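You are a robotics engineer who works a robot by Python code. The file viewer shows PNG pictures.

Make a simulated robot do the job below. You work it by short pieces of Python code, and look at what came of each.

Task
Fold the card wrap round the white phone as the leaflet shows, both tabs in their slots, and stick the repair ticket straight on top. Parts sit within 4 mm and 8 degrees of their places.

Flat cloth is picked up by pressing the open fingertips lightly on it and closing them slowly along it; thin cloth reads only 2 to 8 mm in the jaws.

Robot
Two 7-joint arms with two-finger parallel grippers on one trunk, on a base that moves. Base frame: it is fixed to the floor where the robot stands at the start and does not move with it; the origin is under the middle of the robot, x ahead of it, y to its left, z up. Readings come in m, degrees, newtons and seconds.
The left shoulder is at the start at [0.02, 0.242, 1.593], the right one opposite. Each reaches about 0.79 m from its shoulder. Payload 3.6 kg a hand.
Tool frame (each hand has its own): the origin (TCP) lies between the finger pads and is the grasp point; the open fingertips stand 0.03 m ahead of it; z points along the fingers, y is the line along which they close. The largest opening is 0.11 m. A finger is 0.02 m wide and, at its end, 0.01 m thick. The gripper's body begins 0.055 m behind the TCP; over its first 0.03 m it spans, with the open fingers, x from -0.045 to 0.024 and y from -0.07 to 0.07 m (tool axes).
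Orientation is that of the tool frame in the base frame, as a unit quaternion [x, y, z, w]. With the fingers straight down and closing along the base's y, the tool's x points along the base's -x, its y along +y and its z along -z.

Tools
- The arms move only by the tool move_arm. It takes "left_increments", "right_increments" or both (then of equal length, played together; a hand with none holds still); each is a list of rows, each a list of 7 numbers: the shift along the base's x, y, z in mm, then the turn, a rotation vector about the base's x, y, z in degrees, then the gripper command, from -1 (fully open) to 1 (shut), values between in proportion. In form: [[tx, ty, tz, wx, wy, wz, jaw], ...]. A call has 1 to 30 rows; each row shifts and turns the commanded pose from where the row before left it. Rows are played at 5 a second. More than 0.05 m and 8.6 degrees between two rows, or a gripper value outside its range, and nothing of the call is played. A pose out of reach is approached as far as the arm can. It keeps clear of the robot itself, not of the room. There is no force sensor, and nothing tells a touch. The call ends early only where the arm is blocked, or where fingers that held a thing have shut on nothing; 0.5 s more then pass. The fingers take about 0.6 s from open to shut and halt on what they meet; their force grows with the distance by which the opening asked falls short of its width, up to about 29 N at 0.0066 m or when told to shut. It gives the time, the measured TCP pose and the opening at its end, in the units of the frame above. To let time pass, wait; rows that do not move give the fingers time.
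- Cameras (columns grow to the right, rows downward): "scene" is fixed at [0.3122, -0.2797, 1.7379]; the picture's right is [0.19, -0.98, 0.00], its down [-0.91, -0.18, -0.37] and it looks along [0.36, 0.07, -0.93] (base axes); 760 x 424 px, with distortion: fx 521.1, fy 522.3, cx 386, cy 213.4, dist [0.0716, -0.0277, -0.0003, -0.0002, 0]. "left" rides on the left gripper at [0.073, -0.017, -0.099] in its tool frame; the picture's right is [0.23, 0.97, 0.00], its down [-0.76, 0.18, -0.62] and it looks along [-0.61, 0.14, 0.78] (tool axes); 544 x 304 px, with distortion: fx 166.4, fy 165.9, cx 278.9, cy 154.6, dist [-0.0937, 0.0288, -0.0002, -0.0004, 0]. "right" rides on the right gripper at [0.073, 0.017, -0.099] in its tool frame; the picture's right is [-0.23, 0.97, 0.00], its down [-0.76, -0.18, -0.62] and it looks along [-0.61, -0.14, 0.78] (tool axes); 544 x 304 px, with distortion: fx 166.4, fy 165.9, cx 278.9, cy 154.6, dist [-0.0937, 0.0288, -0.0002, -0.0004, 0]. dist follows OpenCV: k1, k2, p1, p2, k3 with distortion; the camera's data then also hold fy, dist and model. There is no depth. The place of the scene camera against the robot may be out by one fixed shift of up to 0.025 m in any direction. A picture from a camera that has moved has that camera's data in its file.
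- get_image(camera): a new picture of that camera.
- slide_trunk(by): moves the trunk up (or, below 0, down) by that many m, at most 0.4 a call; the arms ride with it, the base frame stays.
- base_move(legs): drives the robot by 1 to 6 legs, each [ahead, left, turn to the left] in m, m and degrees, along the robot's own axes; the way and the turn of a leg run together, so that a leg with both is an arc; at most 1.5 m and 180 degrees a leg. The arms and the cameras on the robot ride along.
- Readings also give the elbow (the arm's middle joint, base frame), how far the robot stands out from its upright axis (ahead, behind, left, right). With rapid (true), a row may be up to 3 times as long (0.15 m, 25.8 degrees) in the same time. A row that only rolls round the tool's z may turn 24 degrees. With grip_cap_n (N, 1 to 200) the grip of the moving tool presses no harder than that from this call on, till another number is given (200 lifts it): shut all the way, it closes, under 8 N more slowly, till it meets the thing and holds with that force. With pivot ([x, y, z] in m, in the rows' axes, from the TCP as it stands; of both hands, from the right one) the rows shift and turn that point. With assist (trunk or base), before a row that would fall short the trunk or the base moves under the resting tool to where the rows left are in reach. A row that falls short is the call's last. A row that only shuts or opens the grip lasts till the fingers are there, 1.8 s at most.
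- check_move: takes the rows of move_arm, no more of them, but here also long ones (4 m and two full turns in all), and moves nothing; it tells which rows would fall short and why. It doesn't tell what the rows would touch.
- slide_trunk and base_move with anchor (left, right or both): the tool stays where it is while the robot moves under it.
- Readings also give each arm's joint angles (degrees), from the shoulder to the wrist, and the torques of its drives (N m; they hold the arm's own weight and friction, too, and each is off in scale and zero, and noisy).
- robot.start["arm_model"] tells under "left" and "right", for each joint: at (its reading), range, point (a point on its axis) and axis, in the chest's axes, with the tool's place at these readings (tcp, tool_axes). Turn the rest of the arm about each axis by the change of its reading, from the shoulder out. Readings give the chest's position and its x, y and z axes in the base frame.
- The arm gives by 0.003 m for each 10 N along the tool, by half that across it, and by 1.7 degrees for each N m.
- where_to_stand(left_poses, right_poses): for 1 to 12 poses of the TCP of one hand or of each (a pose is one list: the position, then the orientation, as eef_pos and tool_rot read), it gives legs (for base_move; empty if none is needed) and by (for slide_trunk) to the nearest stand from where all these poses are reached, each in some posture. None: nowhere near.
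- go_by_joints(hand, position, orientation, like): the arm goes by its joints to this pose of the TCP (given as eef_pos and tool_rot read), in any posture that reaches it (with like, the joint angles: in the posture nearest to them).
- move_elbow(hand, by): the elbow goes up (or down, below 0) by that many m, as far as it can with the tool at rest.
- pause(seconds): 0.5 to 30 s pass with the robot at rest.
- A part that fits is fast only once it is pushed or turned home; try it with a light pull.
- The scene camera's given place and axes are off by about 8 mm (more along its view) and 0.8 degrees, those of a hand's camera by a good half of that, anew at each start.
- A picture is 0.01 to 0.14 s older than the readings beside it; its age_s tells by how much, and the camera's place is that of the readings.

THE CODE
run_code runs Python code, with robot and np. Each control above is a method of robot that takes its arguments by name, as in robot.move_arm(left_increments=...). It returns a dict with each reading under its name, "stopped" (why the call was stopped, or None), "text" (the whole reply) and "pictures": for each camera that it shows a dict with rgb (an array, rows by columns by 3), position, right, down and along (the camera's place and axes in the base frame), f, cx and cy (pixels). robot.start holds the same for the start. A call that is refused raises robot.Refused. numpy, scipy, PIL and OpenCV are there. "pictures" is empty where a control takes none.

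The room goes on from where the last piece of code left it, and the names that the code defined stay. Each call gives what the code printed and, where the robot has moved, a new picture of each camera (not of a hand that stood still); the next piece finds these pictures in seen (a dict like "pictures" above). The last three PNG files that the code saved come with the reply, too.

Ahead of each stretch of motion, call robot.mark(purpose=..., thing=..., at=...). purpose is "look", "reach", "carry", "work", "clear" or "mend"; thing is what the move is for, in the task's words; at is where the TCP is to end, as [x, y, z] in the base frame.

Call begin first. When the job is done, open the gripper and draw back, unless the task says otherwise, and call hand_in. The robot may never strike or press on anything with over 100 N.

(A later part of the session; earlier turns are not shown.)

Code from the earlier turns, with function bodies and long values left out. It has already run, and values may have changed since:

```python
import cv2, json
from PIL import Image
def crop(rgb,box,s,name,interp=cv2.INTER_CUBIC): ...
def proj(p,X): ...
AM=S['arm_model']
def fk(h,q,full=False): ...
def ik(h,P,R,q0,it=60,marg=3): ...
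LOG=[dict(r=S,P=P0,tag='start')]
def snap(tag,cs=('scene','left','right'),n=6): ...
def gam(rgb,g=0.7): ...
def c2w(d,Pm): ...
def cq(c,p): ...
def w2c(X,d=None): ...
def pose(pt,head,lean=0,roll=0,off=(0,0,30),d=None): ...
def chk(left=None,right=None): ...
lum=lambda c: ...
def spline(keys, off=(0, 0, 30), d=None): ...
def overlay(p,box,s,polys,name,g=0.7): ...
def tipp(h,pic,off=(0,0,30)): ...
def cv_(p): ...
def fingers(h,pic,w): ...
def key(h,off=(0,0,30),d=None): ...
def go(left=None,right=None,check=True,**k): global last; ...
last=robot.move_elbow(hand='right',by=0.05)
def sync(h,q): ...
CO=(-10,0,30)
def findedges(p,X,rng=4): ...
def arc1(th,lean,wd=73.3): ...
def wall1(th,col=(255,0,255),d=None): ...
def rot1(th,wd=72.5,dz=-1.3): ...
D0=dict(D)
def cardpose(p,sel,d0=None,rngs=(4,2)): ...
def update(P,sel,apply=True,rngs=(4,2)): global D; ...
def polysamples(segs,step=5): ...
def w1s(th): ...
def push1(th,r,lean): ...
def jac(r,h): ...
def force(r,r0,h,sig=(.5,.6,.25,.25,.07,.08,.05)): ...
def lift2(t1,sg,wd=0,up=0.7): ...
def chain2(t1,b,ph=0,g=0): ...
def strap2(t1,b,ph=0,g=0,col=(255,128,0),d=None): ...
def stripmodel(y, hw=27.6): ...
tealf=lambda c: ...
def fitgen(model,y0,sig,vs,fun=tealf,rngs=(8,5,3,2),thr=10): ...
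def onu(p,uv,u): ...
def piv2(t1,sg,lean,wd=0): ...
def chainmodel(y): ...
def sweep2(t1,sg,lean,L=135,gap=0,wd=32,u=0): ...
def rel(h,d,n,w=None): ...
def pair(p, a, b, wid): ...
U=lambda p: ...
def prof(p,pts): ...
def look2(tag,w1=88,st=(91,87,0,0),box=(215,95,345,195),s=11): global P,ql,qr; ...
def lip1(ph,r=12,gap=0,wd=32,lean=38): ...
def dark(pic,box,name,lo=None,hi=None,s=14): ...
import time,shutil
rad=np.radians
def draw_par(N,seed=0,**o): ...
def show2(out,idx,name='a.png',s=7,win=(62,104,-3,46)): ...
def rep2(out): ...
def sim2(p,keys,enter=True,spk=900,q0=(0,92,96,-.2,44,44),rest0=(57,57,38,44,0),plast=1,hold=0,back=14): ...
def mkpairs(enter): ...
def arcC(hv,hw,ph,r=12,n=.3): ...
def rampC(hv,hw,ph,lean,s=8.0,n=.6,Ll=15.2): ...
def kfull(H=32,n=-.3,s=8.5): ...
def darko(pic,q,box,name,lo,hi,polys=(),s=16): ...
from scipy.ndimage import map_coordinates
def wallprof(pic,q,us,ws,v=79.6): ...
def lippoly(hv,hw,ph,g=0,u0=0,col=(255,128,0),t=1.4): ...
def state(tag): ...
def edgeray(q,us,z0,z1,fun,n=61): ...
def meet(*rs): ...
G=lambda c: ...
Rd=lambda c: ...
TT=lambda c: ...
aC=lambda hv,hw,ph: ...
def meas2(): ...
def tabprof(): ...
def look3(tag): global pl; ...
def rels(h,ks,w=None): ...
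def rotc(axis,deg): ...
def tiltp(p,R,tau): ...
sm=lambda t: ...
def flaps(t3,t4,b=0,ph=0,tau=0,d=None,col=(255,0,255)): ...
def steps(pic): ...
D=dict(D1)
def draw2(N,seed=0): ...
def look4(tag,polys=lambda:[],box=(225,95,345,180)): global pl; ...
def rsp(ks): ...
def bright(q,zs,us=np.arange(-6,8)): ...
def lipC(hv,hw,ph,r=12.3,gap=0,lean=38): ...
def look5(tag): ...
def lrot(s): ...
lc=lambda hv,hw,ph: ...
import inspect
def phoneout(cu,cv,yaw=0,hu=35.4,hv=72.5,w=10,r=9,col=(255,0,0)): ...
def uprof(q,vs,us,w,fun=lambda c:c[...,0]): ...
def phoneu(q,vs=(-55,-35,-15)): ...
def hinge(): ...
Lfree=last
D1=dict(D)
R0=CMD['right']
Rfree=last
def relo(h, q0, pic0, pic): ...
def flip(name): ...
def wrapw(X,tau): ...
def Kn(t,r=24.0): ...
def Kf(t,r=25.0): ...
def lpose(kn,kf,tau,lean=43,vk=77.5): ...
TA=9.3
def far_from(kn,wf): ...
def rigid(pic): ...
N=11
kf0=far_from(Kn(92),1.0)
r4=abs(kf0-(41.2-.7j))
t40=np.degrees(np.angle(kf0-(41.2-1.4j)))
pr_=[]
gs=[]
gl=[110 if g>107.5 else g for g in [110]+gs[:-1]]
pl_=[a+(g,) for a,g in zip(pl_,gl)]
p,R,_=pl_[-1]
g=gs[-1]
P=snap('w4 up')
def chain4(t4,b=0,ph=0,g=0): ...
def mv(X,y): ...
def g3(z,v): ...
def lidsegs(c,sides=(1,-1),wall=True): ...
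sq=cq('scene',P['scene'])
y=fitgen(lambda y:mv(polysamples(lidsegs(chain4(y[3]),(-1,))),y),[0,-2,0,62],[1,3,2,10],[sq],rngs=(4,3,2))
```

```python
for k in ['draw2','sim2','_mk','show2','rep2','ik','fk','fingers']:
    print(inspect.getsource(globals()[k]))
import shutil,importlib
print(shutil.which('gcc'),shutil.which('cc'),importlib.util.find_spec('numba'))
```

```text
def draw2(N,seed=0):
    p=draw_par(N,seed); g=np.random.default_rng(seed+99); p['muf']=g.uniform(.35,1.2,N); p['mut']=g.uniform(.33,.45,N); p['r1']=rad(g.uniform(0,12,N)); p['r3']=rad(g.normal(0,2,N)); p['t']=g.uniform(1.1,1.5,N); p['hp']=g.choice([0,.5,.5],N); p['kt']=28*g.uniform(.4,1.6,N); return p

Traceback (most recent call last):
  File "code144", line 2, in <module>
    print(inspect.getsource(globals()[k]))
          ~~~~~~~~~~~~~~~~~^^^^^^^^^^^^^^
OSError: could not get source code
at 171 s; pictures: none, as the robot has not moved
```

```python
def draw3(N,seed=0,e=.7,**o):
    g=np.random.default_rng(seed); U=lambda a,b:g.uniform(a,b,N); G_=lambda s:g.normal(0,s,N)
    p=dict(N=N,t=U(1.2,1.5),muf=U(.5,1.3),muc=U(.35,.7),kl=110*U(.6,1.1),kt=43*U(.4,1.5),kb=155*U(.6,1.1),sc=U(.55,1.1),fr=U(0,.3),hp=g.choice([0,.5],N),rr=U(.05,1.5),eC=G_(e)+1j*G_(e),sill=9.4+G_(.3),lint=14.6+G_(.3),Lt=7.7+G_(.25),Ll=16.2+G_(.25),eg=G_(.5),pl=U(.8,1.05))
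    for k,v in o.items(): p[k]=np.full(N,v)
    return p
# bodies: 0 sill part,1 lintel part,2 whole wall,3 lid,4 lip,5 tab,6 near finger,7 far finger
PR=[(a,c,b) for a,cs,bs in((5,[(1,0),(1,1),(0,1)],[6]),(5,[(1,0),(1,1)],[0,1]),(4,[(1,1)],[6,7]),(4,[(1,0)],[2]),(3,[(1,1)],[6,7]),(4,[(0,1)],[6,7]),(6,[(0,0),(0,1)],[4,5]),(7,[(0,0),(0,1)],[3]),(7,[(0,0)],[4]),(0,[(1,0),(1,1)],[5]),(1,[(0,0),(0,1)],[5]),(2,[(1,1)],[4]),(6,[(0,0)],[2])) for c in cs for b in bs]
def sim3(p,keys,spk=700,t3=95.5,t4=95.5,q0=(0,0,0),pre=(90,0,0),kc_=(1.6,2.)):
    # keys: (Eu,Ew,roll,gap) near fingertip inner edge
    N=p['N']; one=np.ones(N); A=np.array([a for a,_,_ in PR]); B=np.array([b for _,_,b in PR]); cr=np.array([c[0] for _,c,_ in PR])[:,None]; cn=np.array([c[1] for _,c,_ in PR])[:,None]
    t=p['t']; hp=p['hp']; Lb=np.array([p['sill'],28.5-p['lint'],28.5*one,84.2*one,p['Ll'],p['Lt'],60*one,60*one]); T=np.array([t]*6+[10*one]*2); RR=np.array([.2*one]*6+[p['rr']]*2)
    sg=np.array([1,1,1,-1,-1,-1,1,-1])[:,None]*1j; mu=np.where(((A>5)|(B>5))[:,None],p['muf'],p['muc']); S=np.zeros((8,len(PR))); S[A,np.arange(len(PR))]=1; S[B,np.arange(len(PR))]=-1
    q=np.array([*rad(np.cumsum(q0)),0,0])[:,None]*one; v=q*0; mx=rad(np.array(pre,float))[:,None]*one; rest=np.clip(.63*(mx-.46),0,1.03)*p['pl']
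    kc=np.array([p['kb'],p['kl'],p['kt']])*p['sc']; k=50.; m=k*7*np.array([95**2,20**2,7**2,1,1.])[:,None]; H=41.2-.7j+30.1*np.exp(1j*rad(t4)); e3=-np.exp(-1j*rad(t3))*one; o3=(-41.2-.7j)*one
    ft=np.zeros((len(PR),N)); prev=None; K=np.array(keys,float); out=[]; Fm=0*one; cx=lambda a,b:(a.conj()*b).imag; mf=np.zeros((3,N)); pa=None
    for ik_ in range(len(K)):
        for it in range(spk):
            s=min(1,it/(.85*spk)); kk=K[0]+np.array([0,4*(1-s),0,0]) if ik_==0 else K[ik_-1]+(K[ik_]-K[ik_-1])*s
            C=kk[0]+1j*kk[1]+p['eC']+q[3]+1j*q[4]; ef=np.exp(1j*rad(90+kk[2]))*one
            es,el,et=-np.exp(1j*q[:3]); ol=H+84.2*es; ot=ol+p['Ll']*el
            E=np.array([e3,e3,e3,es,el,et,ef,ef]); Nn=E*sg; O=np.array([o3,o3+p['lint']*e3,o3,H*one,ol,ot,C,C-1j*ef*(kk[3]+p['eg'])]); O[:6]-=Nn[:6]*t*hp
            X=O[A]+E[A]*(RR[A]+(Lb[A]-2*RR[A])*cr)+Nn[A]*(RR[A]+(T[A]-2*RR[A])*cn); EB=E[B]; d=(X-O[B]-EB*Lb[B]/2-Nn[B]*T[B]/2)*EB.conj()
            a=abs(d.real)-Lb[B]/2+RR[B]; b=abs(d.imag)-T[B]/2+RR[B]; z=np.maximum(a,0)+1j*np.maximum(b,0); az=abs(z)
            dist=az+np.minimum(np.maximum(a,b),0); nl=np.where(az>0,z/(az+1e-12),np.where(a>b,1+0j,1j)); nl=nl.real*np.sign(d.real)+1j*nl.imag*np.sign(d.imag); tl=1j*nl
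            fn=k*np.maximum(RR[A]+RR[B]-dist,0)
            if prev is not None: ft=ft-((d-prev)*tl.conj()).real*k
            prev=d; ft=np.clip(ft,-mu*fn,mu*fn); F=(fn*nl+ft*tl)*EB; Fb=S@F; Mb=S@cx(X-nl*EB*RR[A],F)
            ang=np.array([q[0]+np.pi-rad(t4),q[1]-q[0],q[2]-q[1]]); mx=np.maximum(mx,ang)
            rest=np.maximum(rest,np.clip(.63*(ang-.46),0,1.03)*p['pl']); rest=np.minimum(rest,ang+.7)
            if pa is not None: mf=np.clip(mf+(ang-pa)*20,-p['fr'],p['fr'])
            pa=ang; M=kc*((ang-np.maximum(rest-p['fr'],0))+mf)/(1+2*p['fr'])
            Q=np.array([Mb[3]-cx(H,Fb[3])+cx(84.2*es,Fb[4]+Fb[5])-M[0]+M[1]-k*84**2*np.maximum(q[0]-.003,0),Mb[4]-cx(ol,Fb[4])+cx(ot-ol,Fb[5])-M[1]+M[2],Mb[5]-cx(ot,Fb[5])-M[2],(Fb[6]+Fb[7]).real-kc_[0]*q[3],(Fb[6]+Fb[7]).imag-kc_[1]*q[4]])
            v=v*.965+Q/m; q=q+v; Fm=np.maximum(Fm,abs(Fb[6]))
        tp=ot+p['Lt']*et+Nn[5]*t*(.5-hp); td=(tp-o3)*e3.conj()
        out.append(dict(ang=np.degrees(ang),O=O,E=E,Nn=Nn,Lb=Lb,T=T,depth=-td.imag,r=td.real,F=Fb[6],Ff=Fb[7],Fm=Fm,mx=np.degrees(mx),hw=ol.imag,s=((tp-C)*ef.conj()).real,key=K[ik_]))
    return out
def rep3(out):
    f=lambda x:'/'.join('%.0f'%a if abs(a)>40 else '%.1f'%a for a in np.percentile(x,[5,50,95]))
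    for o in out: print(o['key'].round(1),'hw',f(o['hw']),'lip',f(o['ang'][1]),'tab',f(o['ang'][2]),'s',f(o['s']),'F',f(abs(o['F'])),'d',f(o['depth']),'r',f(o['r']))
def show3(out,idx,name='a.png',s=4,win=(-80,-25,0,50)):
    ims=[]
    for i in idx:
        row=[]
        for o in out:
            im=np.full(((win[3]-win[2])*s,(win[1]-win[0])*s,3),255,np.uint8)
            for b in(0,1,3,4,5,6,7):
                z=o['O'][b,i]+np.array([0,1,1,0])*o['E'][b,i]*o['Lb'][b,i]+np.array([0,0,1,1])*o['Nn'][b,i]*o['T'][b,i]
                cv2.fillPoly(im,[np.round(np.c_[z.real-win[0],win[3]-z.imag]*s*8).astype(np.int32)],(150,170,150) if b>5 else (200,0,0) if b==5 else (0,120,130),cv2.LINE_AA,3)
            im[0]=0; im[:,0]=0; row.append(im)
        ims.append(np.hstack(row))
    Image.fromarray(np.vstack(ims)).save(name)
def kF(eu,ew,fu,fw=30.3):
    z=complex(fu-eu,fw-ew); return (eu,ew,np.degrees(np.angle(z)),abs(z))
import time; t_=time.time()
HU=-45.9
ks=[kF(HU-22,30.3,-5),kF(HU-20.5,21,-5),kF(HU-17.5,13,-5),kF(HU-18,14.5,-20),kF(HU-15,16.5,-33),kF(HU-10.5,18,-41)]
out=sim3(draw3(100),ks); rep3(out); show3(out,range(5)); print(time.time()-t_)
```

```text
[-67.9  30.3   0.   62.9] hw 29.1/31.1/33.5 lip 0.2/3.8/7.2 tab 0.0/2.2/6.1 s -2.6/-0.9/-0.6 F 0.0/0.0/0.7 d -31.9/-31.4/-30.9 r 25.6/28.1/29.5
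[-66.4  21.    8.6  62.1] hw 29.0/29.0/30.2 lip 13.3/18.9/22.3 tab 0.7/10.3/21.4 s -1.4/-1.0/-0.3 F 0.7/1.2/1.9 d -29.6/-28.8/-28.1 r 17.4/18.5/20.6
[-63.4  13.   16.5  60.9] hw 29.0/29.0/31.3 lip 19.3/32.3/39.6 tab 6.8/18.3/35.6 s -1.4/-0.4/8.0 F 0.4/1.6/2.9 d -27.7/-24.5/-23.1 r 11.1/12.5/19.2
[-63.9  14.5  19.8  46.7] hw 29.0/29.4/31.8 lip 12.0/30.0/38.1 tab 6.0/18.2/46 s -1.3/-0.5/9.3 F 0.6/1.4/3.5 d -29.4/-25.0/-23.5 r 11.8/13.6/23.5
[-60.9  16.5  26.3  31.1] hw 29.0/30.2/31.9 lip 1.0/25.3/39.9 tab 6.7/30.1/86 s -2.3/-0.8/11.0 F 1.6/3.0/8.0 d -29.9/-23.9/-20.3 r 11.6/15.8/25.9
[-56.4  18.   38.6  19.7] hw 29.0/30.1/31.9 lip -4.0/19.9/48 tab 0.8/98/116 s -2.7/-0.6/14.5 F 2.0/3.9/11.1 d -29.3/-21.2/-16.5 r 10.3/18.6/27.4
1.5774409770965576
at 171 s; pictures: a.png
```

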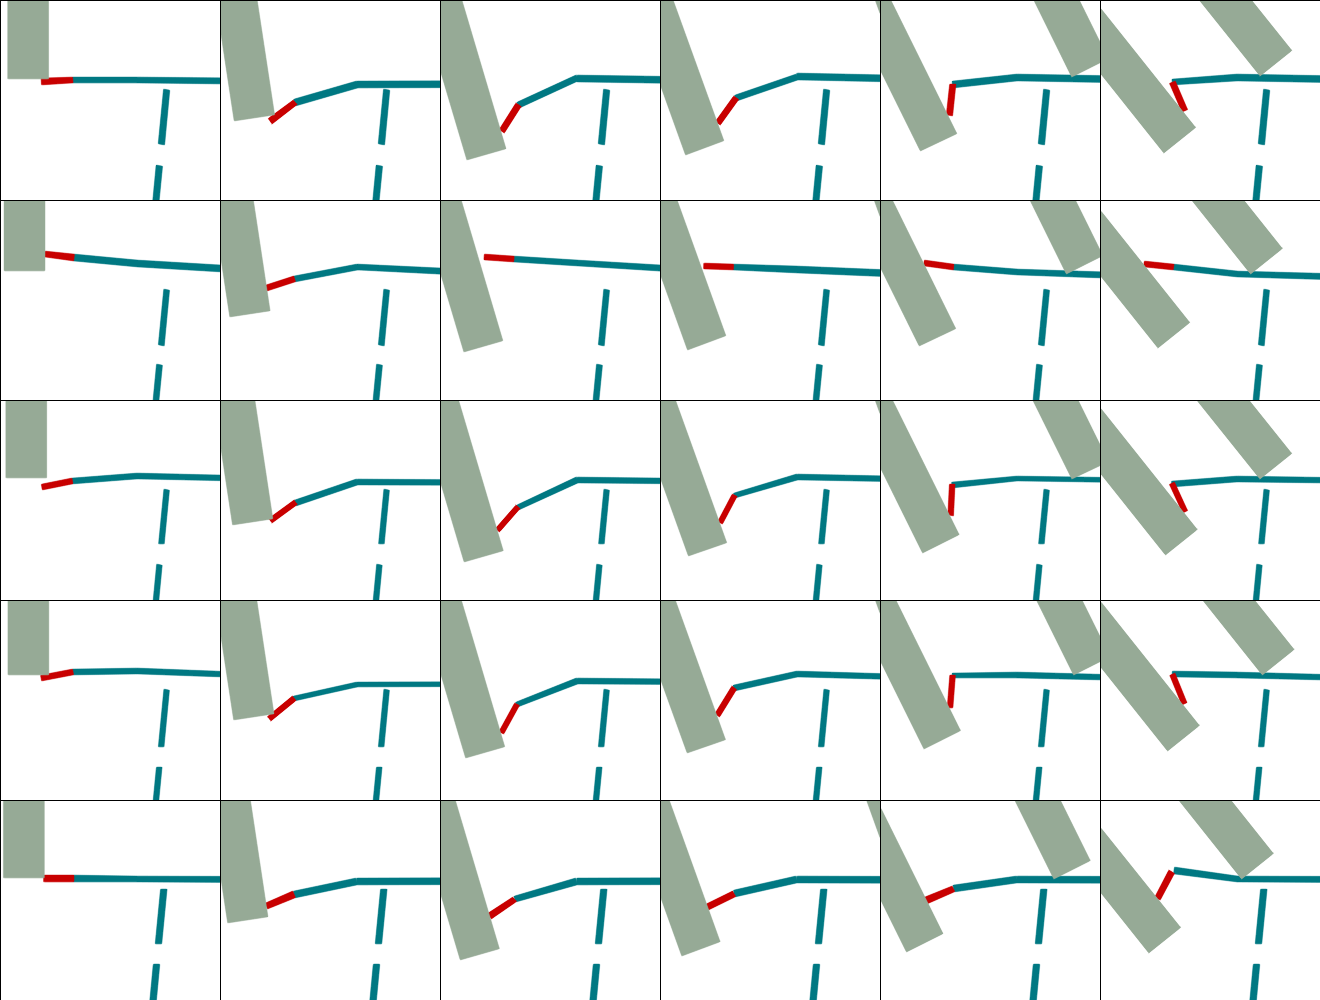

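```python
def rpose(eu,ew,ro,g,v=0,lean=0,d=None,near=True):
    return pose([eu,v,ew],-90,lean,ro,(0,g/2 if near else -g/2,30),d)+(g,)
def chest(r=None):
    r=r or last; return np.array(r['chest position']),np.array(r['chest axes']).T
def iks(h,path,q=None):
    c,Rk=chest(); q=np.array(last[h+'_joint angles']) if q is None else q
    for p,R,*_ in path:
        q,e=ik(h,Rk.T@(p-c),Rk.T@R,q); _,_,pts,_=fk(h,q,True); print(q.round(0),round(e,4),'elbow',w2c(c+Rk@pts[3]).round(0),'wrist',w2c(c+Rk@pts[5]).round(0))
    return q
pa=[rpose(-30,150,0,60),rpose(34,112,0,60,near=False),rpose(-10,85,0,60,near=False),rpose(-66,31,0,60),rpose(-60,10,20,60),rpose(-60,10,35,35),rpose(-57,17,45,18),rpose(-55,17,55,16),rpose(-45,17,55,16)]
print(AM['right']['range']); iks('right',pa); chk(None,pa); print(w2c(chest()[0]))
```

```text
[[-66.0, 170.0], [-23.0, 147.0], [-147.0, 147.0], [2.0, 144.0], [-164.0, 164.0], [-164.0, 164.0], [-172.0, 172.0]]
[ 38.   0. -53.  95. 147. 152.  88.] 0.0 elbow [-145. -232.  275.] wrist [  0.  -0. 370.]
[ 32.  -2. -49.  90. 145. 143.  88.] 0.0 elbow [-170. -219.  258.] wrist [  4.  -0. 332.]
[ 24.  -1. -51.  96. 143. 140.  91.] 0.0001 elbow [-207. -227.  237.] wrist [-40.  -0. 305.]
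[ 18.  -5. -45.  87. 144. 125.  93.] 0.0001 elbow [-237. -207.  228.] wrist [-36.  -0. 251.]
[  6.  -3. -48.  94. 134. 103. 106.] 0.0 elbow [-299. -217.  213.] wrist [-107.   -0.  227.]
[ -2.   0. -53.  97. 122.  87. 121.] 0.0 elbow [-346. -231.  209.] wrist [-172.   -0.  200.]
[ -5.   2. -56.  96. 112.  78. 132.] 0.0001 elbow [-365. -240.  210.] wrist [-206.   -0.  179.]
[ -7.   3. -58.  91. 100.  72. 147.] 0.0002 elbow [-373. -245.  211.] wrist [-231.   -0.  150.]
[ -5.   3. -58.  90. 101.  71. 146.] 0.0002 elbow [-366. -243.  210.] wrist [-221.   -0.  150.]
every row is in reach
[-356.6163  -11.746   522.3325]
at 171 s; pictures: scene
```

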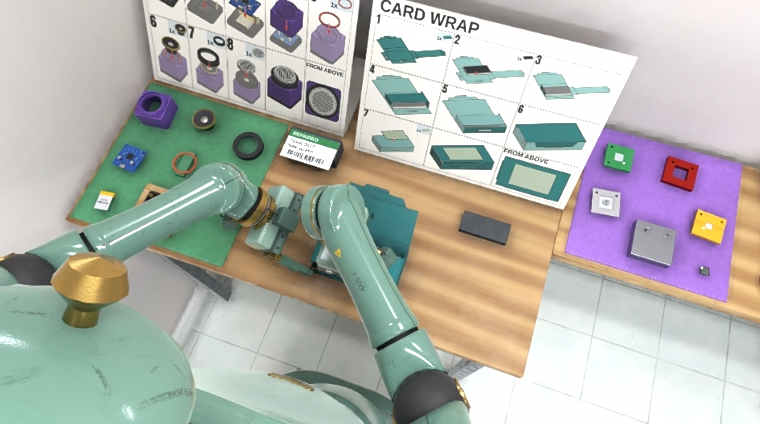

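```python
src3=inspect.getsource(sim3).replace("K=np.array(keys,float);","K=np.array(keys,float); K=K[...,None] if K.ndim==2 else K;").replace("np.array([0,4*(1-s),0,0])","np.array([0,4*(1-s),0,0])[:,None]").replace("key=K[ik_]","key=K[ik_][:,0]")
exec(src3)
def mk(X):
    # X (...,nk,3): eu-HU, ew, roll ; gap from far tip on the lid, first key fixed
    eu=X[...,0]+HU; ew=np.clip(X[...,1],7,29); ro=np.clip(X[...,2],5,50); ew=np.maximum(ew,1+10*np.sin(rad(ro))); g=(30.6-ew)/np.sin(rad(ro)); return np.stack([eu,ew,ro,g],-1)
def evalX(Xs,n=24,seed=0):
    M=len(Xs); p=draw3(n,seed,e=.8); p={k:(np.tile(v,M) if k!='N' else n*M) for k,v in p.items()}
    K=mk(Xs); K=np.concatenate([K[:,:1]*[1,0,0,1]+[-1,30.3,0,0],K],1); K=np.repeat(K,n,0).transpose(1,2,0)
    o=sim3(p,K,spk=500)[-1]; return (np.minimum(o['mx'][2],118)-3*np.maximum(o['Fm']-14,0)-np.maximum(-o['ang'][1]-5,0)).reshape(M,n).mean(1)
mu_=np.array([[-18,20,14],[-13.5,11,28],[-14,9,40],[-13,13,45],[-9,18,48]],float); sd=np.array([[1.5,2,4]]*5,float); g_=np.random.default_rng(0); t_=time.time()
for it in range(6):
    Xs=mu_+sd*g_.normal(size=(40,)+mu_.shape); Xs[0]=mu_; sc_=evalX(Xs,seed=it); b=np.argsort(-sc_)[:8]; mu_=Xs[b].mean(0); sd=.5*sd+.5*Xs[b].std(0)
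    print(it,sc_[0].round(1),sc_[b].mean().round(1),round(time.time()-t_))
print(mu_.round(1))
```

```text
0 44.0 54.2 6
1 50.5 66.6 11
2 53.4 64.4 17
3 51.6 69.5 22
4 60.1 62.8 27
5 63.1 67.4 32
[[-19.2  18.1  10.5]
 [-13.8  12.2  31.7]
 [-11.7  14.   35.7]
 [-13.5  12.7  40.5]
 [ -9.4  17.6  48.9]]
at 171 s; pictures: none, as the robot has not moved
```

```python
K=mk(mu_); K=np.r_[K[:1]*[1,0,0,1]+[-1,30.3,0,0],K]
p=draw3(200,e=.8); out=sim3(p,K); rep3(out); bad=np.where(out[-1]['mx'][2]<95)[0]; print(len(bad)); show3(out,bad[:6])
for k in('muf','kt','fr','hp','rr'): print(k,p[k][bad].mean().round(2),np.delete(p[k],bad).mean().round(2))
```

```text
[-66.1  30.3   0.   68.7] hw 29.2/31.2/34.3 lip 0.7/4.4/10.1 tab 0.3/1.6/6.3 s -2.4/-1.0/-0.7 F 0.0/0.2/0.9 d -31.8/-31.3/-30.7 r 26.0/28.0/29.2
[-65.1  18.1  10.5  68.7] hw 29.0/29.0/29.0 lip 20.7/25.8/30.1 tab 4.5/12.4/26.0 s -2.1/-1.3/-0.6 F 0.7/1.7/2.6 d -28.0/-27.0/-26.0 r 14.2/15.5/16.8
[-59.7  12.2  31.7  35. ] hw 29.0/29.0/29.4 lip 33.5/43/49 tab 10.0/20.0/45 s -2.2/-1.3/1.1 F 1.2/2.2/3.2 d -22.9/-21.1/-19.3 r 8.6/9.9/12.1
[-57.6  14.   35.7  28.4] hw 29.0/30.2/31.8 lip 28.6/44/53 tab 10.3/29.2/81 s -2.8/-1.6/1.2 F 1.5/3.1/4.9 d -21.9/-19.6/-16.5 r 8.5/11.3/14.4
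[-59.4  12.7  40.5  27.6] hw 29.0/29.0/30.4 lip 17.1/42/50 tab 10.0/24.2/62 s -2.1/-1.3/8.0 F 0.0/1.5/2.6 d -25.6/-20.5/-19.0 r 8.5/10.2/16.9
[-55.3  17.6  48.9  17.3] hw 29.0/30.4/32.5 lip 2.3/43/54 tab 0.1/28.2/118 s -2.7/-1.3/8.6 F 1.8/3.6/13.1 d -23.5/-19.6/-14.2 r 8.9/14.4/21.6
114
muf 0.87 0.98
kt 48.39 32.56
fr 0.15 0.16
hp 0.24 0.23
rr 0.71 0.72
at 171 s; pictures: a.png
```

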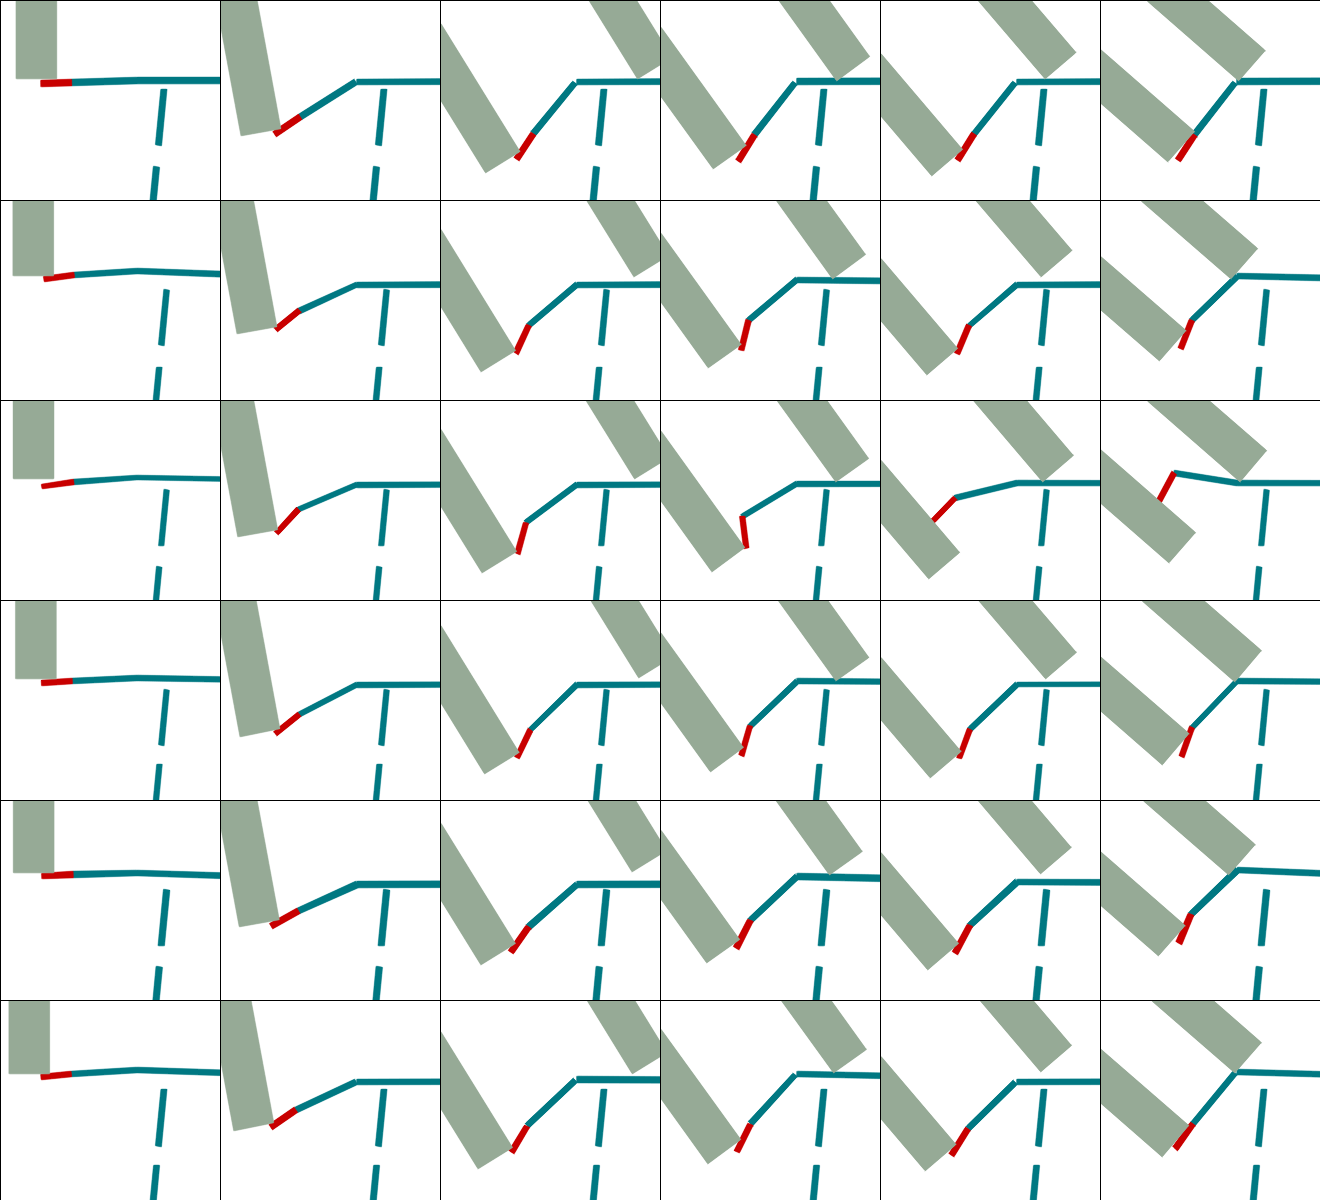

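```python
def kT(tu,tw,ro,s=4.5,fw=30.6):
    eu=HU+tu+s*np.sin(rad(ro)); ew=tw-s*np.cos(rad(ro)); return (eu,ew,ro,(fw-ew)/np.sin(rad(ro)))
for tu,tw,r0 in((-17.3,13,15),(-16,11.8,16),(-18.5,14.5,13)):
    a=kT(tu,tw,r0); ks=[(a[0]-2.5,30.3,0,a[3]),(a[0]-1,18,r0*.56,a[3]),a,kT(tu+.6,tw+1,23),kT(tu*.7-3.6,tw*.7+5.8,31),kT(-13.5,17.3,38),kT(-9,21,43)]
    p=draw3(300,e=.8); out=sim3(p,ks); bad=np.where(out[-1]['mx'][2]<100)[0]; print(tu,len(bad),[(k,p[k][bad].mean().round(2)) for k in('muf','kt','fr','hp','rr')],p['eC'][bad].mean().round(2))
    if tu==-17.3: rep3(out); show3(out,list(bad[:5])+[0],s=3)
```

```text
-17.3 99 [('muf', np.float64(0.8)), ('kt', np.float64(39.84)), ('fr', np.float64(0.14)), ('hp', np.float64(0.34)), ('rr', np.float64(0.82))] (-0.47+0.22j)
[-64.5  30.3   0.   84.8] hw 29.8/32.0/34.4 lip 1.2/6.8/13.3 tab 0.3/1.7/7.3 s -1.8/-1.2/-0.8 F 0.1/0.7/1.2 d -31.9/-31.2/-30.5 r 26.9/27.7/28.8
[-63.   18.    8.4  84.8] hw 29.0/29.0/29.0 lip 24.3/29.8/34.1 tab 1.0/10.3/25.0 s -3.4/-2.4/-1.5 F 1.0/1.8/3.2 d -27.3/-26.3/-25.1 r 13.2/14.4/15.8
[-62.    8.7  15.   84.8] hw 29.0/30.1/38.1 lip 15.5/32.8/43 tab 8.6/20.3/43 s 2.5/6.6/22.0 F 0.0/1.0/2.1 d -30.2/-24.3/-21.7 r 10.3/13.8/28.8
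[-60.8   9.9  23.   53.1] hw 29.3/31.3/35.0 lip 0.2/21.8/43 tab 3.3/29.2/73 s 2.6/9.0/23.2 F 0.0/2.2/7.3 d -31.4/-24.7/-20.2 r 11.6/17.8/30.4
[-59.3  11.   31.   38. ] hw 29.3/31.1/33.2 lip 0.4/15.7/38.7 tab 2.3/45/76 s 2.7/9.7/22.5 F 0.0/2.5/6.4 d -31.5/-25.2/-19.4 r 13.2/18.1/29.8
[-56.6  13.8  38.   27.4] hw 29.2/31.0/33.1 lip -5.3/6.3/33.6 tab 1.6/80/104 s 2.9/9.9/21.9 F 0.0/3.3/8.4 d -31.5/-23.7/-17.0 r 16.3/20.4/30.0
[-51.8  17.7  43.   18.9] hw 29.2/31.0/33.2 lip -21.3/-3.3/17.2 tab -11.2/120/134 s 3.2/10.2/24.4 F 1.2/5.3/13.2 d -31.4/-19.6/-17.1 r 20.3/24.7/34.8
-16 77 [('muf', np.float64(0.84)), ('kt', np.float64(40.46)), ('fr', np.float64(0.15)), ('hp', np.float64(0.34)), ('rr', np.float64(0.81))] (-0.36+0.15j)
-18.5 156 [('muf', np.float64(0.85)), ('kt', np.float64(40.01)), ('fr', np.float64(0.15)), ('hp', np.float64(0.3)), ('rr', np.float64(0.8))] (-0.33+0.17j)
at 171 s; pictures: a.png
```

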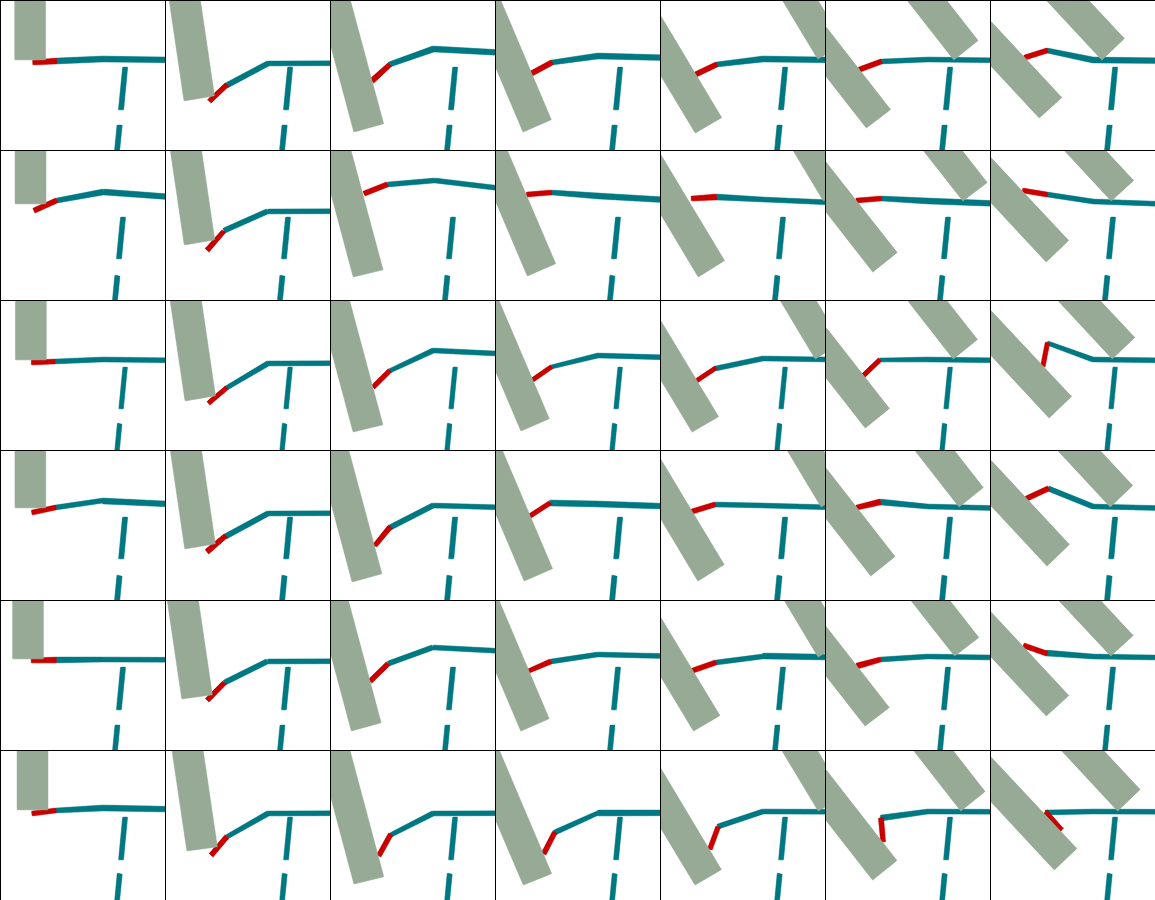

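```python
FW=29.2
def mk(X):
    eu=X[...,0]+HU; ew=np.clip(X[...,1],3,29); ro=np.clip(X[...,2],5,50); ew=np.maximum(ew,0.5+10*np.sin(rad(ro))); g=(FW-ew)/np.sin(rad(ro)); return np.stack([eu,ew,ro,g],-1)
def full(K):
    a=K[...,:1,:]; return np.concatenate([a*[0,0,0,1]+[HU-18,FW+.3,0,0],a*[.5,.5,.5,1]+[(HU-18)/2-.8,FW/2,0,0],K],-2)
def evalX(Xs,n=32,seed=0):
    M=len(Xs); p=draw3(n,seed,e=.8); p={k:(np.tile(v,M) if k!='N' else n*M) for k,v in p.items()}
    K=np.repeat(full(mk(Xs)),n,0).transpose(1,2,0)
    o=sim3(p,K,spk=500)[-1]; return (np.minimum(o['mx'][2],118)-3*np.maximum(o['Fm']-14,0)-np.maximum(-o['ang'][1]-8,0)).reshape(M,n).mean(1)
mu_=np.array([[-12.5,6.5,24],[-11.5,8,32],[-10,11,40],[-5.5,16.5,46]],float); sd=np.array([[1.3,1.3,3.5]]*4,float); g_=np.random.default_rng(0); t_=time.time()
for it in range(7):
    Xs=mu_+sd*g_.normal(size=(36,)+mu_.shape); Xs[0]=mu_; sc_=evalX(Xs,seed=it); b=np.argsort(-sc_)[:8]; mu_=Xs[b].mean(0); sd=.6*sd+.4*Xs[b].std(0)
    print(it,sc_[0].round(1),sc_[b].mean().round(1),round(time.time()-t_))
print(mu_.round(1)); K=full(mk(mu_)); p=draw3(300,77,e=.8); out=sim3(p,K); rep3(out); bad=np.where(out[-1]['mx'][2]<100)[0]; print(len(bad)); show3(out,list(bad[:3])+[0,1,2],s=3)
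```

```text
0 113.4 109.6 6
1 107.6 108.2 12
2 103.9 104.0 19
3 104.7 105.1 25
4 106.1 104.2 31
5 106.0 110.9 37
6 105.2 111.5 43
[[-11.7   5.8  23.8]
 [-12.5   6.9  29.5]
 [-12.4  13.2  40.2]
 [ -5.9  16.9  47.3]]
[-63.9  29.5   0.   58.1] hw 29.0/29.6/32.2 lip 0.2/2.9/6.6 tab 0.1/1.2/2.9 s -2.9/-1.4/-0.7 F 0.0/0.0/0.6 d -31.9/-31.3/-30.7 r 25.3/27.1/28.3
[-61.6  17.5  11.9  58.1] hw 28.9/29.0/29.0 lip 28.7/33.5/37.5 tab 0.9/8.1/21.7 s -3.9/-2.8/-2.0 F 1.2/2.2/3.7 d -26.7/-25.4/-24.3 r 12.3/13.4/14.6
[-57.6   5.8  23.8  58.1] hw 29.0/29.0/30.8 lip 29.4/46/55 tab 14.1/26.8/50 s 1.2/4.1/8.9 F 1.0/1.6/2.9 d -22.7/-19.6/-17.0 r 7.3/9.5/13.6
[-58.4   6.9  29.5  45.3] hw 29.0/29.2/31.7 lip 20.0/38.1/49 tab 16.0/42/65 s 1.4/4.7/11.4 F 0.1/2.2/5.2 d -25.4/-20.3/-16.9 r 8.5/11.0/16.4
[-58.3  13.2  40.2  24.8] hw 29.0/29.1/30.9 lip 4.8/14.7/24.8 tab 18.1/83/105 s 1.6/4.8/11.9 F 1.5/3.5/7.2 d -28.8/-21.3/-17.2 r 14.7/16.7/21.5
[-51.8  16.9  47.3  16.7] hw 29.0/29.2/31.0 lip -10.8/8.1/15.9 tab 85/126/133 s 1.8/5.0/12.0 F 2.7/7.9/15.8 d -24.3/-17.6/-16.5 r 18.6/20.7/25.1
22
at 171 s; pictures: a.png
```

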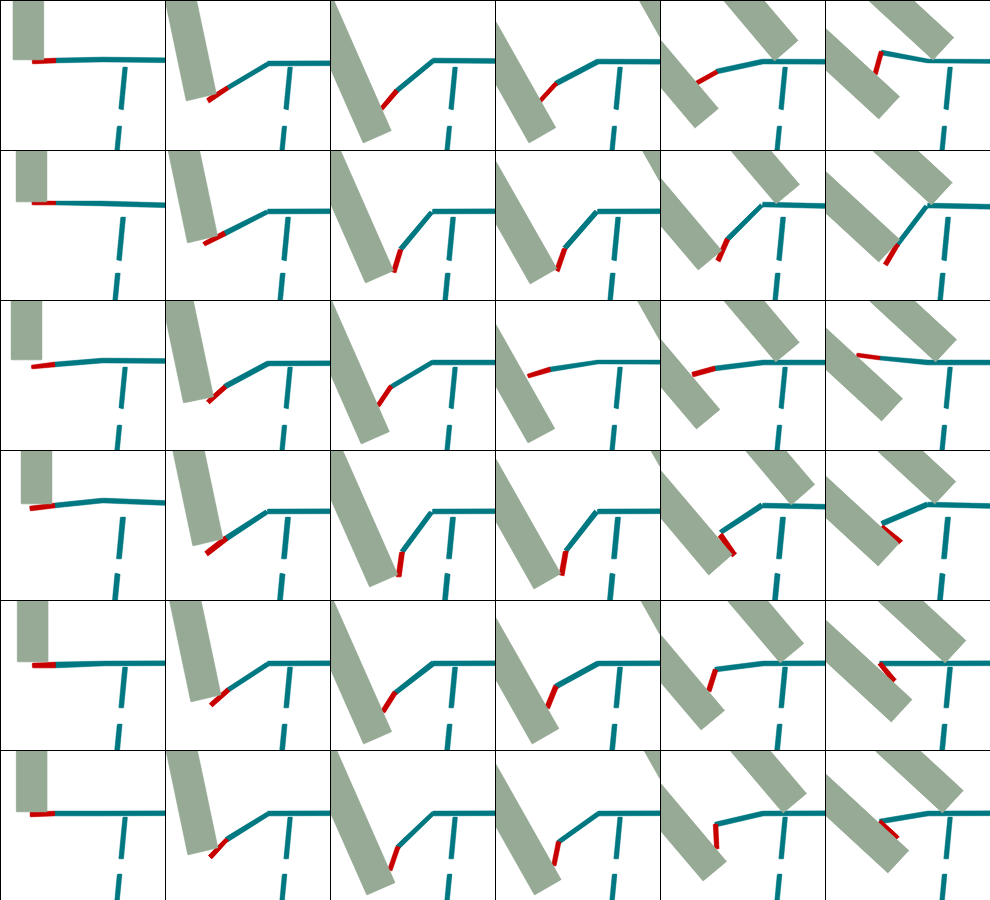

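```python
def vedge(q,zs,v0,v1,fun=lambda c:c[...,0]):
    vs=np.arange(v0,v1,.1); X=c2w(D,np.array([[g3(z,v) for z in zs] for v in vs])); uv=proj(q,X)
    col=np.stack([map_coordinates(q['rgb'][...,c].astype(float),[uv[...,1],uv[...,0]],order=3).mean(1) for c in range(3)],1); g=abs(np.gradient(fun(col))); w=np.maximum(g-.6*g.max(),0); return round(float(w@vs/w.sum()),2)
LG=lambda t:[l for l in LOG if l['tag']==t][-1]
for tag,t4 in(('repinch',0),('tilted2',0),('w3 up',0),('w4 up',61.2)):
    q=rigid(LG(tag)['P']['right']); print(tag,vedge(q,41.2+np.arange(6,25)*np.exp(1j*rad(t4)),-81.5,-74))
crop(gam(P['right']['rgb'],.6),(170,0,340,60),8,'a.png')
```

```text
repinch -77.89
tilted2 -78.27
w3 up -78.61
w4 up -79.3
at 171 s; pictures: a.png
```

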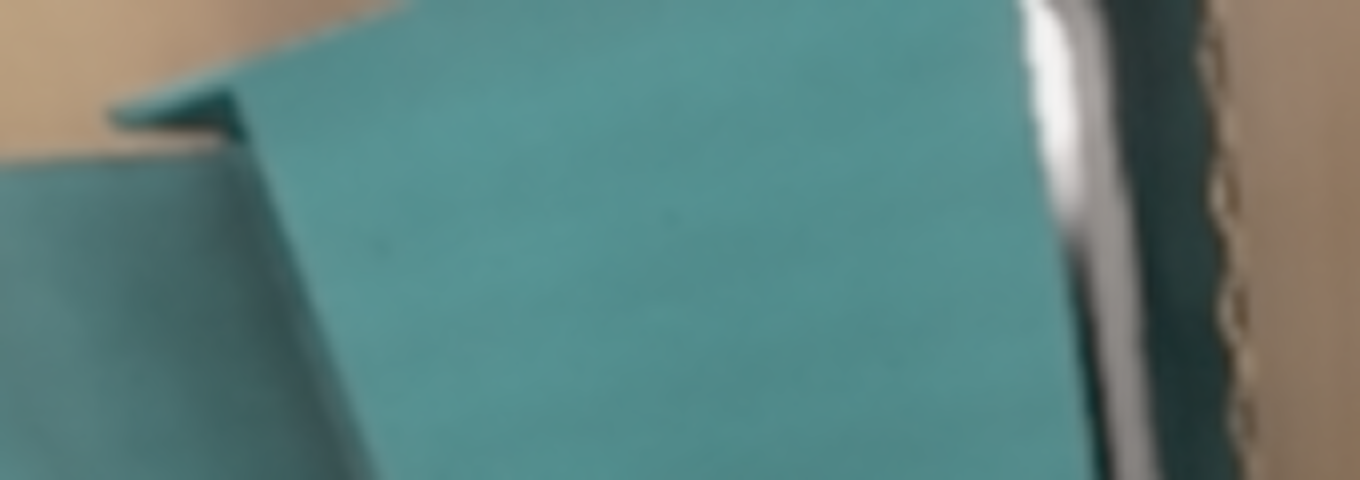

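```python
k=key('left',CO); print(np.round(k,1))
pl_=spline([k,(2,k[1]+.5,k[2],k[3],90,43.5,0,102),(6,k[1]+.5,k[2]-7.5,15.3,90,45,0,102),(7,k[1]+.3,k[2]-7.5,15.3,90,45,0,102),(9,k[1]-.3,k[2]-6.3,15.3,90,45,0,92.5)],CO)
pr_=rsp([(3,0,-5.5,0),(6,0,-6,0),(9,-2.5,-4,0)])
robot.mark(purpose='work',thing='card wrap: hold walls 3 and 4 upright',at=[float(x) for x in pl_[-1][0]])
try: go(pl_,pr_)
except RuntimeError as e: print(e)
P=snap('deeper'); print(force(last,Rfree,'right')[0],force(last,Lfree,'left')[0]); sq=cq('scene',P['scene'])
y=fitgen(lambda y:mv(polysamples(lidsegs(chain4(y[3]),(-1,))),y),[0,-3.5,0,67],[1,3,2,10],[sq],rngs=(6,4,3,2))
print('C',tipp('left',P['left'],CO).round(1),'shear',vedge(rigid(P['right']),41.2+np.arange(6,25)*np.exp(1j*rad(y[3])),-82.5,-74))
po=[(c2w(D,mv(w2c(X),y)),c) for X,c in flaps(90,y[3])+wall1(88)]
overlay(sq,(270,170,430,300),7,po+fingers('left',P['left'],92.5),'b.png',.7)
overlay(cq('left',P['left']),(190,85,420,190),6,po+fingers('left',P['left'],last['left_grip_width']*1000),'a.png',.45); flip('a.png')
```

```text
[ 0.   5.4 68.1 15.2 90.  43.  -0.1 94.2]
t 173.7 []
  left tip [ 4.  68.7  8.4] err [-1.3 -0.1  0.1] [-0.2 -0.1  0.4] w 0.0915 
     q [18.9, 27.7, -42.1, 81.2, 95.5, -68.0, -57.4] tau [10.67, 2.8, 3.87, 5.51, 0.63, 0.57, 0.04]
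  right tip [ 0.6 12.1 20.1] err [0.3 1.8 2.6] [ 0.2 -0.2  0.1] w 0.0547 
     q [24.9, -8.7, -45.7, 73.2, 148.0, 118.5, 96.3] tau [8.35, -4.95, 0.4, 4.21, -0.07, 0.56, -0.17]
[-3.3 -2.7 -2. ] [ 0.5 -0.1  1.2]
[37] [  0.2 -12.4  -0.1  62.6] med 0.21
C [ 4.8 62.3 16.4] shear -81.72
at 174 s; pictures: scene, left, b.png, a.png
```

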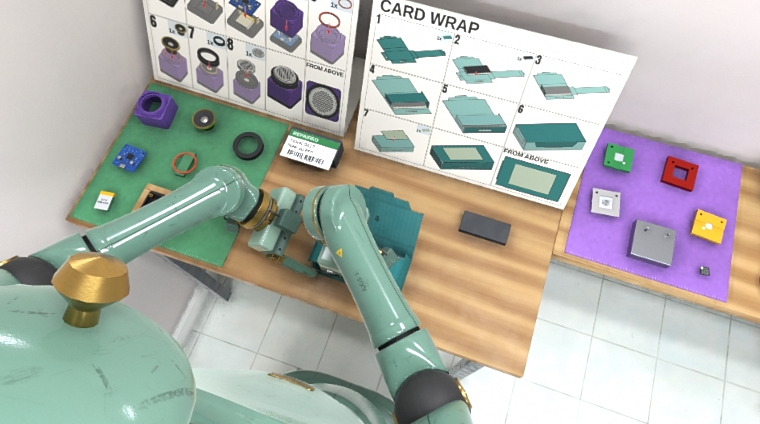

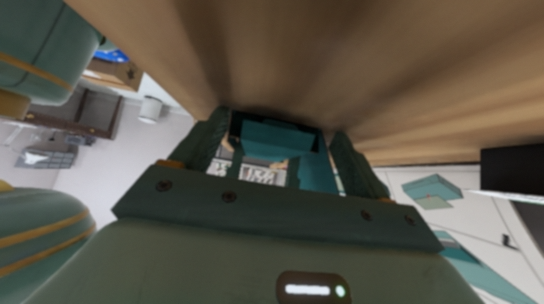

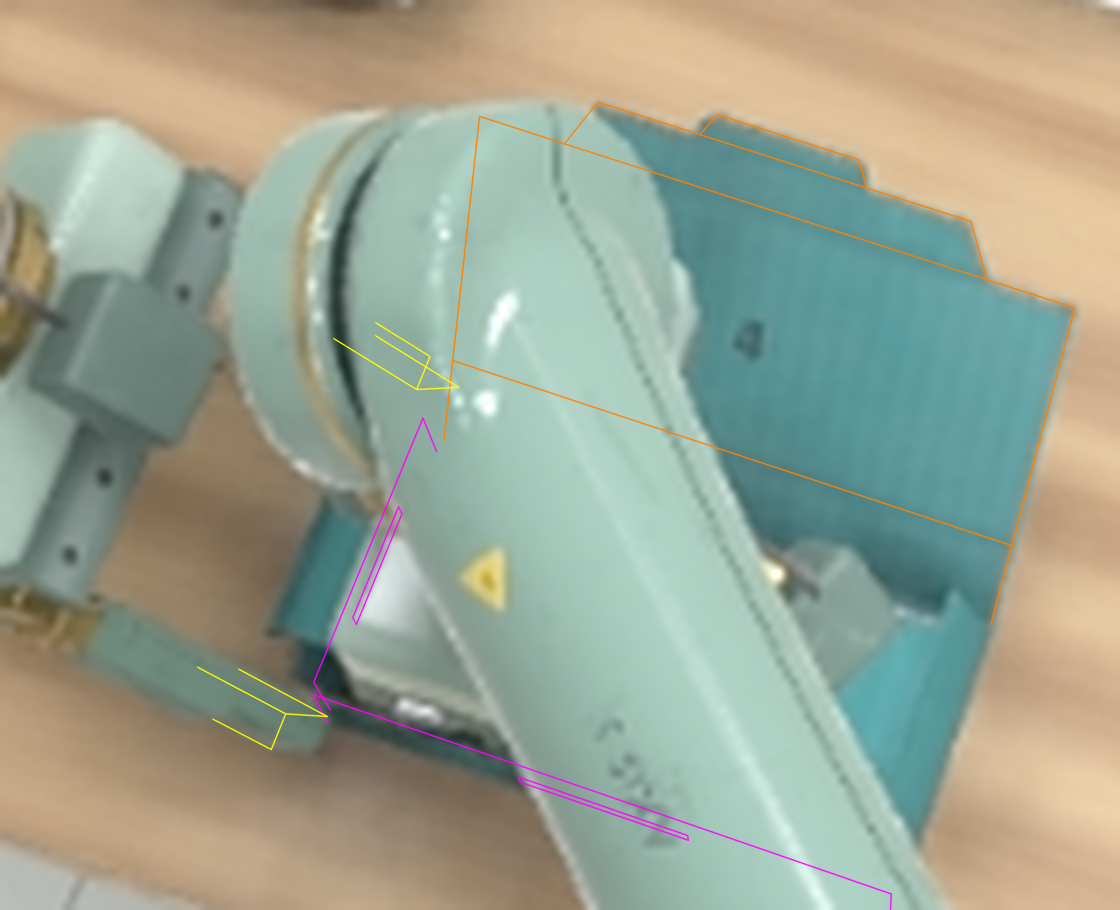

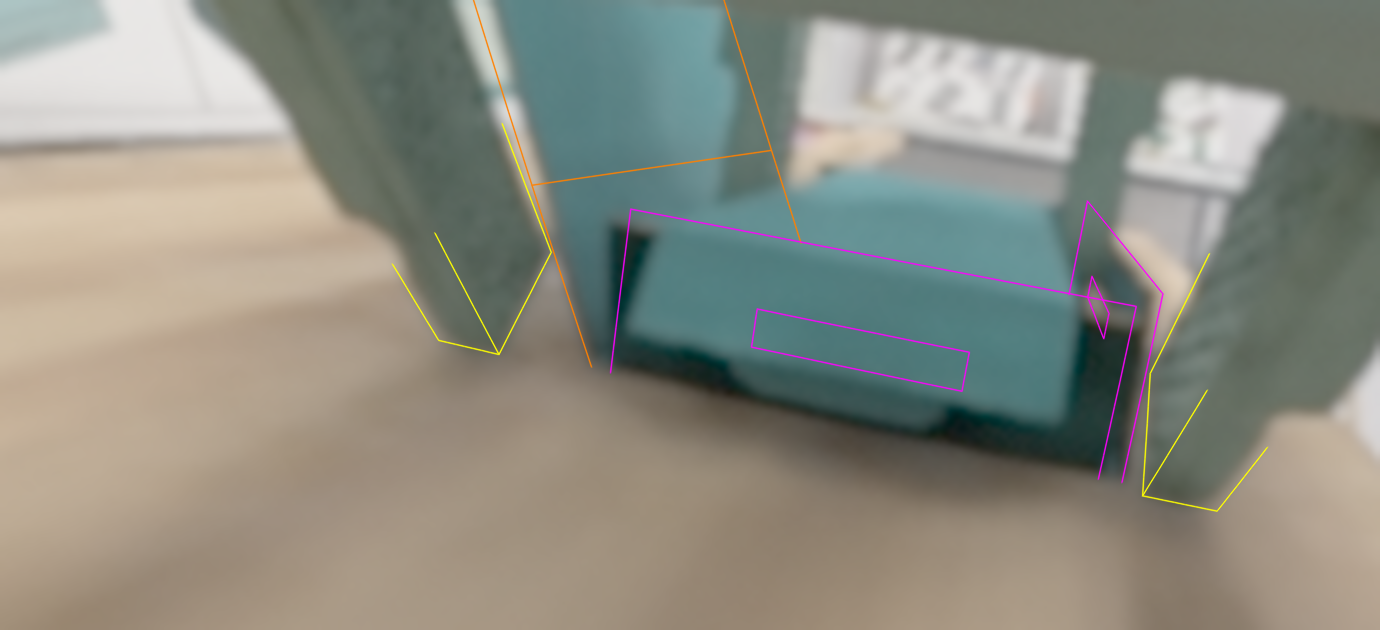

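```python
Y1=y.copy(); c_=c2w(D,[y[0],y[1]+.4,0])*1000; D=dict(D,x=c_[0],y=c_[1],yaw=D['yaw']+y[2]); print(w2c(c2w(D,[0,0,0]),D0).round(1))
import linecache
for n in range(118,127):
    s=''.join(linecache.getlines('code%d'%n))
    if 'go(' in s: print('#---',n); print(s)
crop(gam(P['right']['rgb'],.6),(130,0,380,210),5,'a.png')
```

```text
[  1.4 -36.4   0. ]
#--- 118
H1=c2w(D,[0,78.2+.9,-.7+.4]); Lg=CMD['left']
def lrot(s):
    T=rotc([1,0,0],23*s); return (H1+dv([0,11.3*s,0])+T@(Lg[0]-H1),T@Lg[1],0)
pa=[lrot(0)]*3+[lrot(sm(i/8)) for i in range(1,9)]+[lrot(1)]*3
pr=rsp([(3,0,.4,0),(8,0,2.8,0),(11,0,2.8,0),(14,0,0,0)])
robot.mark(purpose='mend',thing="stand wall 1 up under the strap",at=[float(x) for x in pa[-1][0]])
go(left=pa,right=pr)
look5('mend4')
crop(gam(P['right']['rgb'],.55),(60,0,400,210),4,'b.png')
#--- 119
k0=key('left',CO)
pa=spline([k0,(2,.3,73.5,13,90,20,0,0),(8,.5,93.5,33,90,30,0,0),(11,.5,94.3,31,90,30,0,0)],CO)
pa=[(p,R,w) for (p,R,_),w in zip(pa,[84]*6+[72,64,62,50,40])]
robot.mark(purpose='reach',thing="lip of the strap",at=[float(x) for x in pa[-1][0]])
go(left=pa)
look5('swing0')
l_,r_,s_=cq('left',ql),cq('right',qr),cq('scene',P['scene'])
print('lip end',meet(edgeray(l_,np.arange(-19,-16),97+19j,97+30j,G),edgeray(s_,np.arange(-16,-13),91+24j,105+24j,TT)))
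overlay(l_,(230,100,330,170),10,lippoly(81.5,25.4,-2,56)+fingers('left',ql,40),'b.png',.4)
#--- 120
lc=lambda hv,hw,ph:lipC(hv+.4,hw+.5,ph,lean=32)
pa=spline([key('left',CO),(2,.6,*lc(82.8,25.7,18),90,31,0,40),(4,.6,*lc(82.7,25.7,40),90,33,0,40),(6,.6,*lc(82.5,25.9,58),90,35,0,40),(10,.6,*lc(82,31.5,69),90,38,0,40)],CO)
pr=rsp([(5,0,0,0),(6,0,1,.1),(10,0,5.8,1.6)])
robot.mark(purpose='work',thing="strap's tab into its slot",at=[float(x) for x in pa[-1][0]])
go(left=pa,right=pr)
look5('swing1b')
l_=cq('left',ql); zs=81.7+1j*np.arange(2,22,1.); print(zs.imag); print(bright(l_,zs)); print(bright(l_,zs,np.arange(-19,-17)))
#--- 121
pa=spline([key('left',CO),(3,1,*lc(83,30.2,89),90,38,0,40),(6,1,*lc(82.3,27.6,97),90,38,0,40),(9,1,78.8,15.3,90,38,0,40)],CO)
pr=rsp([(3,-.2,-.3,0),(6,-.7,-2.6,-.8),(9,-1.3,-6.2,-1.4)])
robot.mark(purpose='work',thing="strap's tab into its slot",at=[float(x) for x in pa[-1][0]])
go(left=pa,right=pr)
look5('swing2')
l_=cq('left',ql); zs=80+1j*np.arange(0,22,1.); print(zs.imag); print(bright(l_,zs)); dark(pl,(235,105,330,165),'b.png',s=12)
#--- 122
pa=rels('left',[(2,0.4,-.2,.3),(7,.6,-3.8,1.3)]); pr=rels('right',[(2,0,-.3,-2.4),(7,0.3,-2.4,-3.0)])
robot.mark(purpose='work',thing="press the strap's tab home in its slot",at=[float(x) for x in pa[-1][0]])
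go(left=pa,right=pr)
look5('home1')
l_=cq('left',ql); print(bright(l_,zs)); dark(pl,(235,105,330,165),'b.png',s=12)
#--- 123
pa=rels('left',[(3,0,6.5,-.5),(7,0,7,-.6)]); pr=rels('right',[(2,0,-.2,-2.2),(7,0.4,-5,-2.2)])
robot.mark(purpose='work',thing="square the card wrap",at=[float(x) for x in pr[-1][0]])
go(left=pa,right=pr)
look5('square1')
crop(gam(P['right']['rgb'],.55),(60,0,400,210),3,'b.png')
at 174 s; pictures: a.png
```

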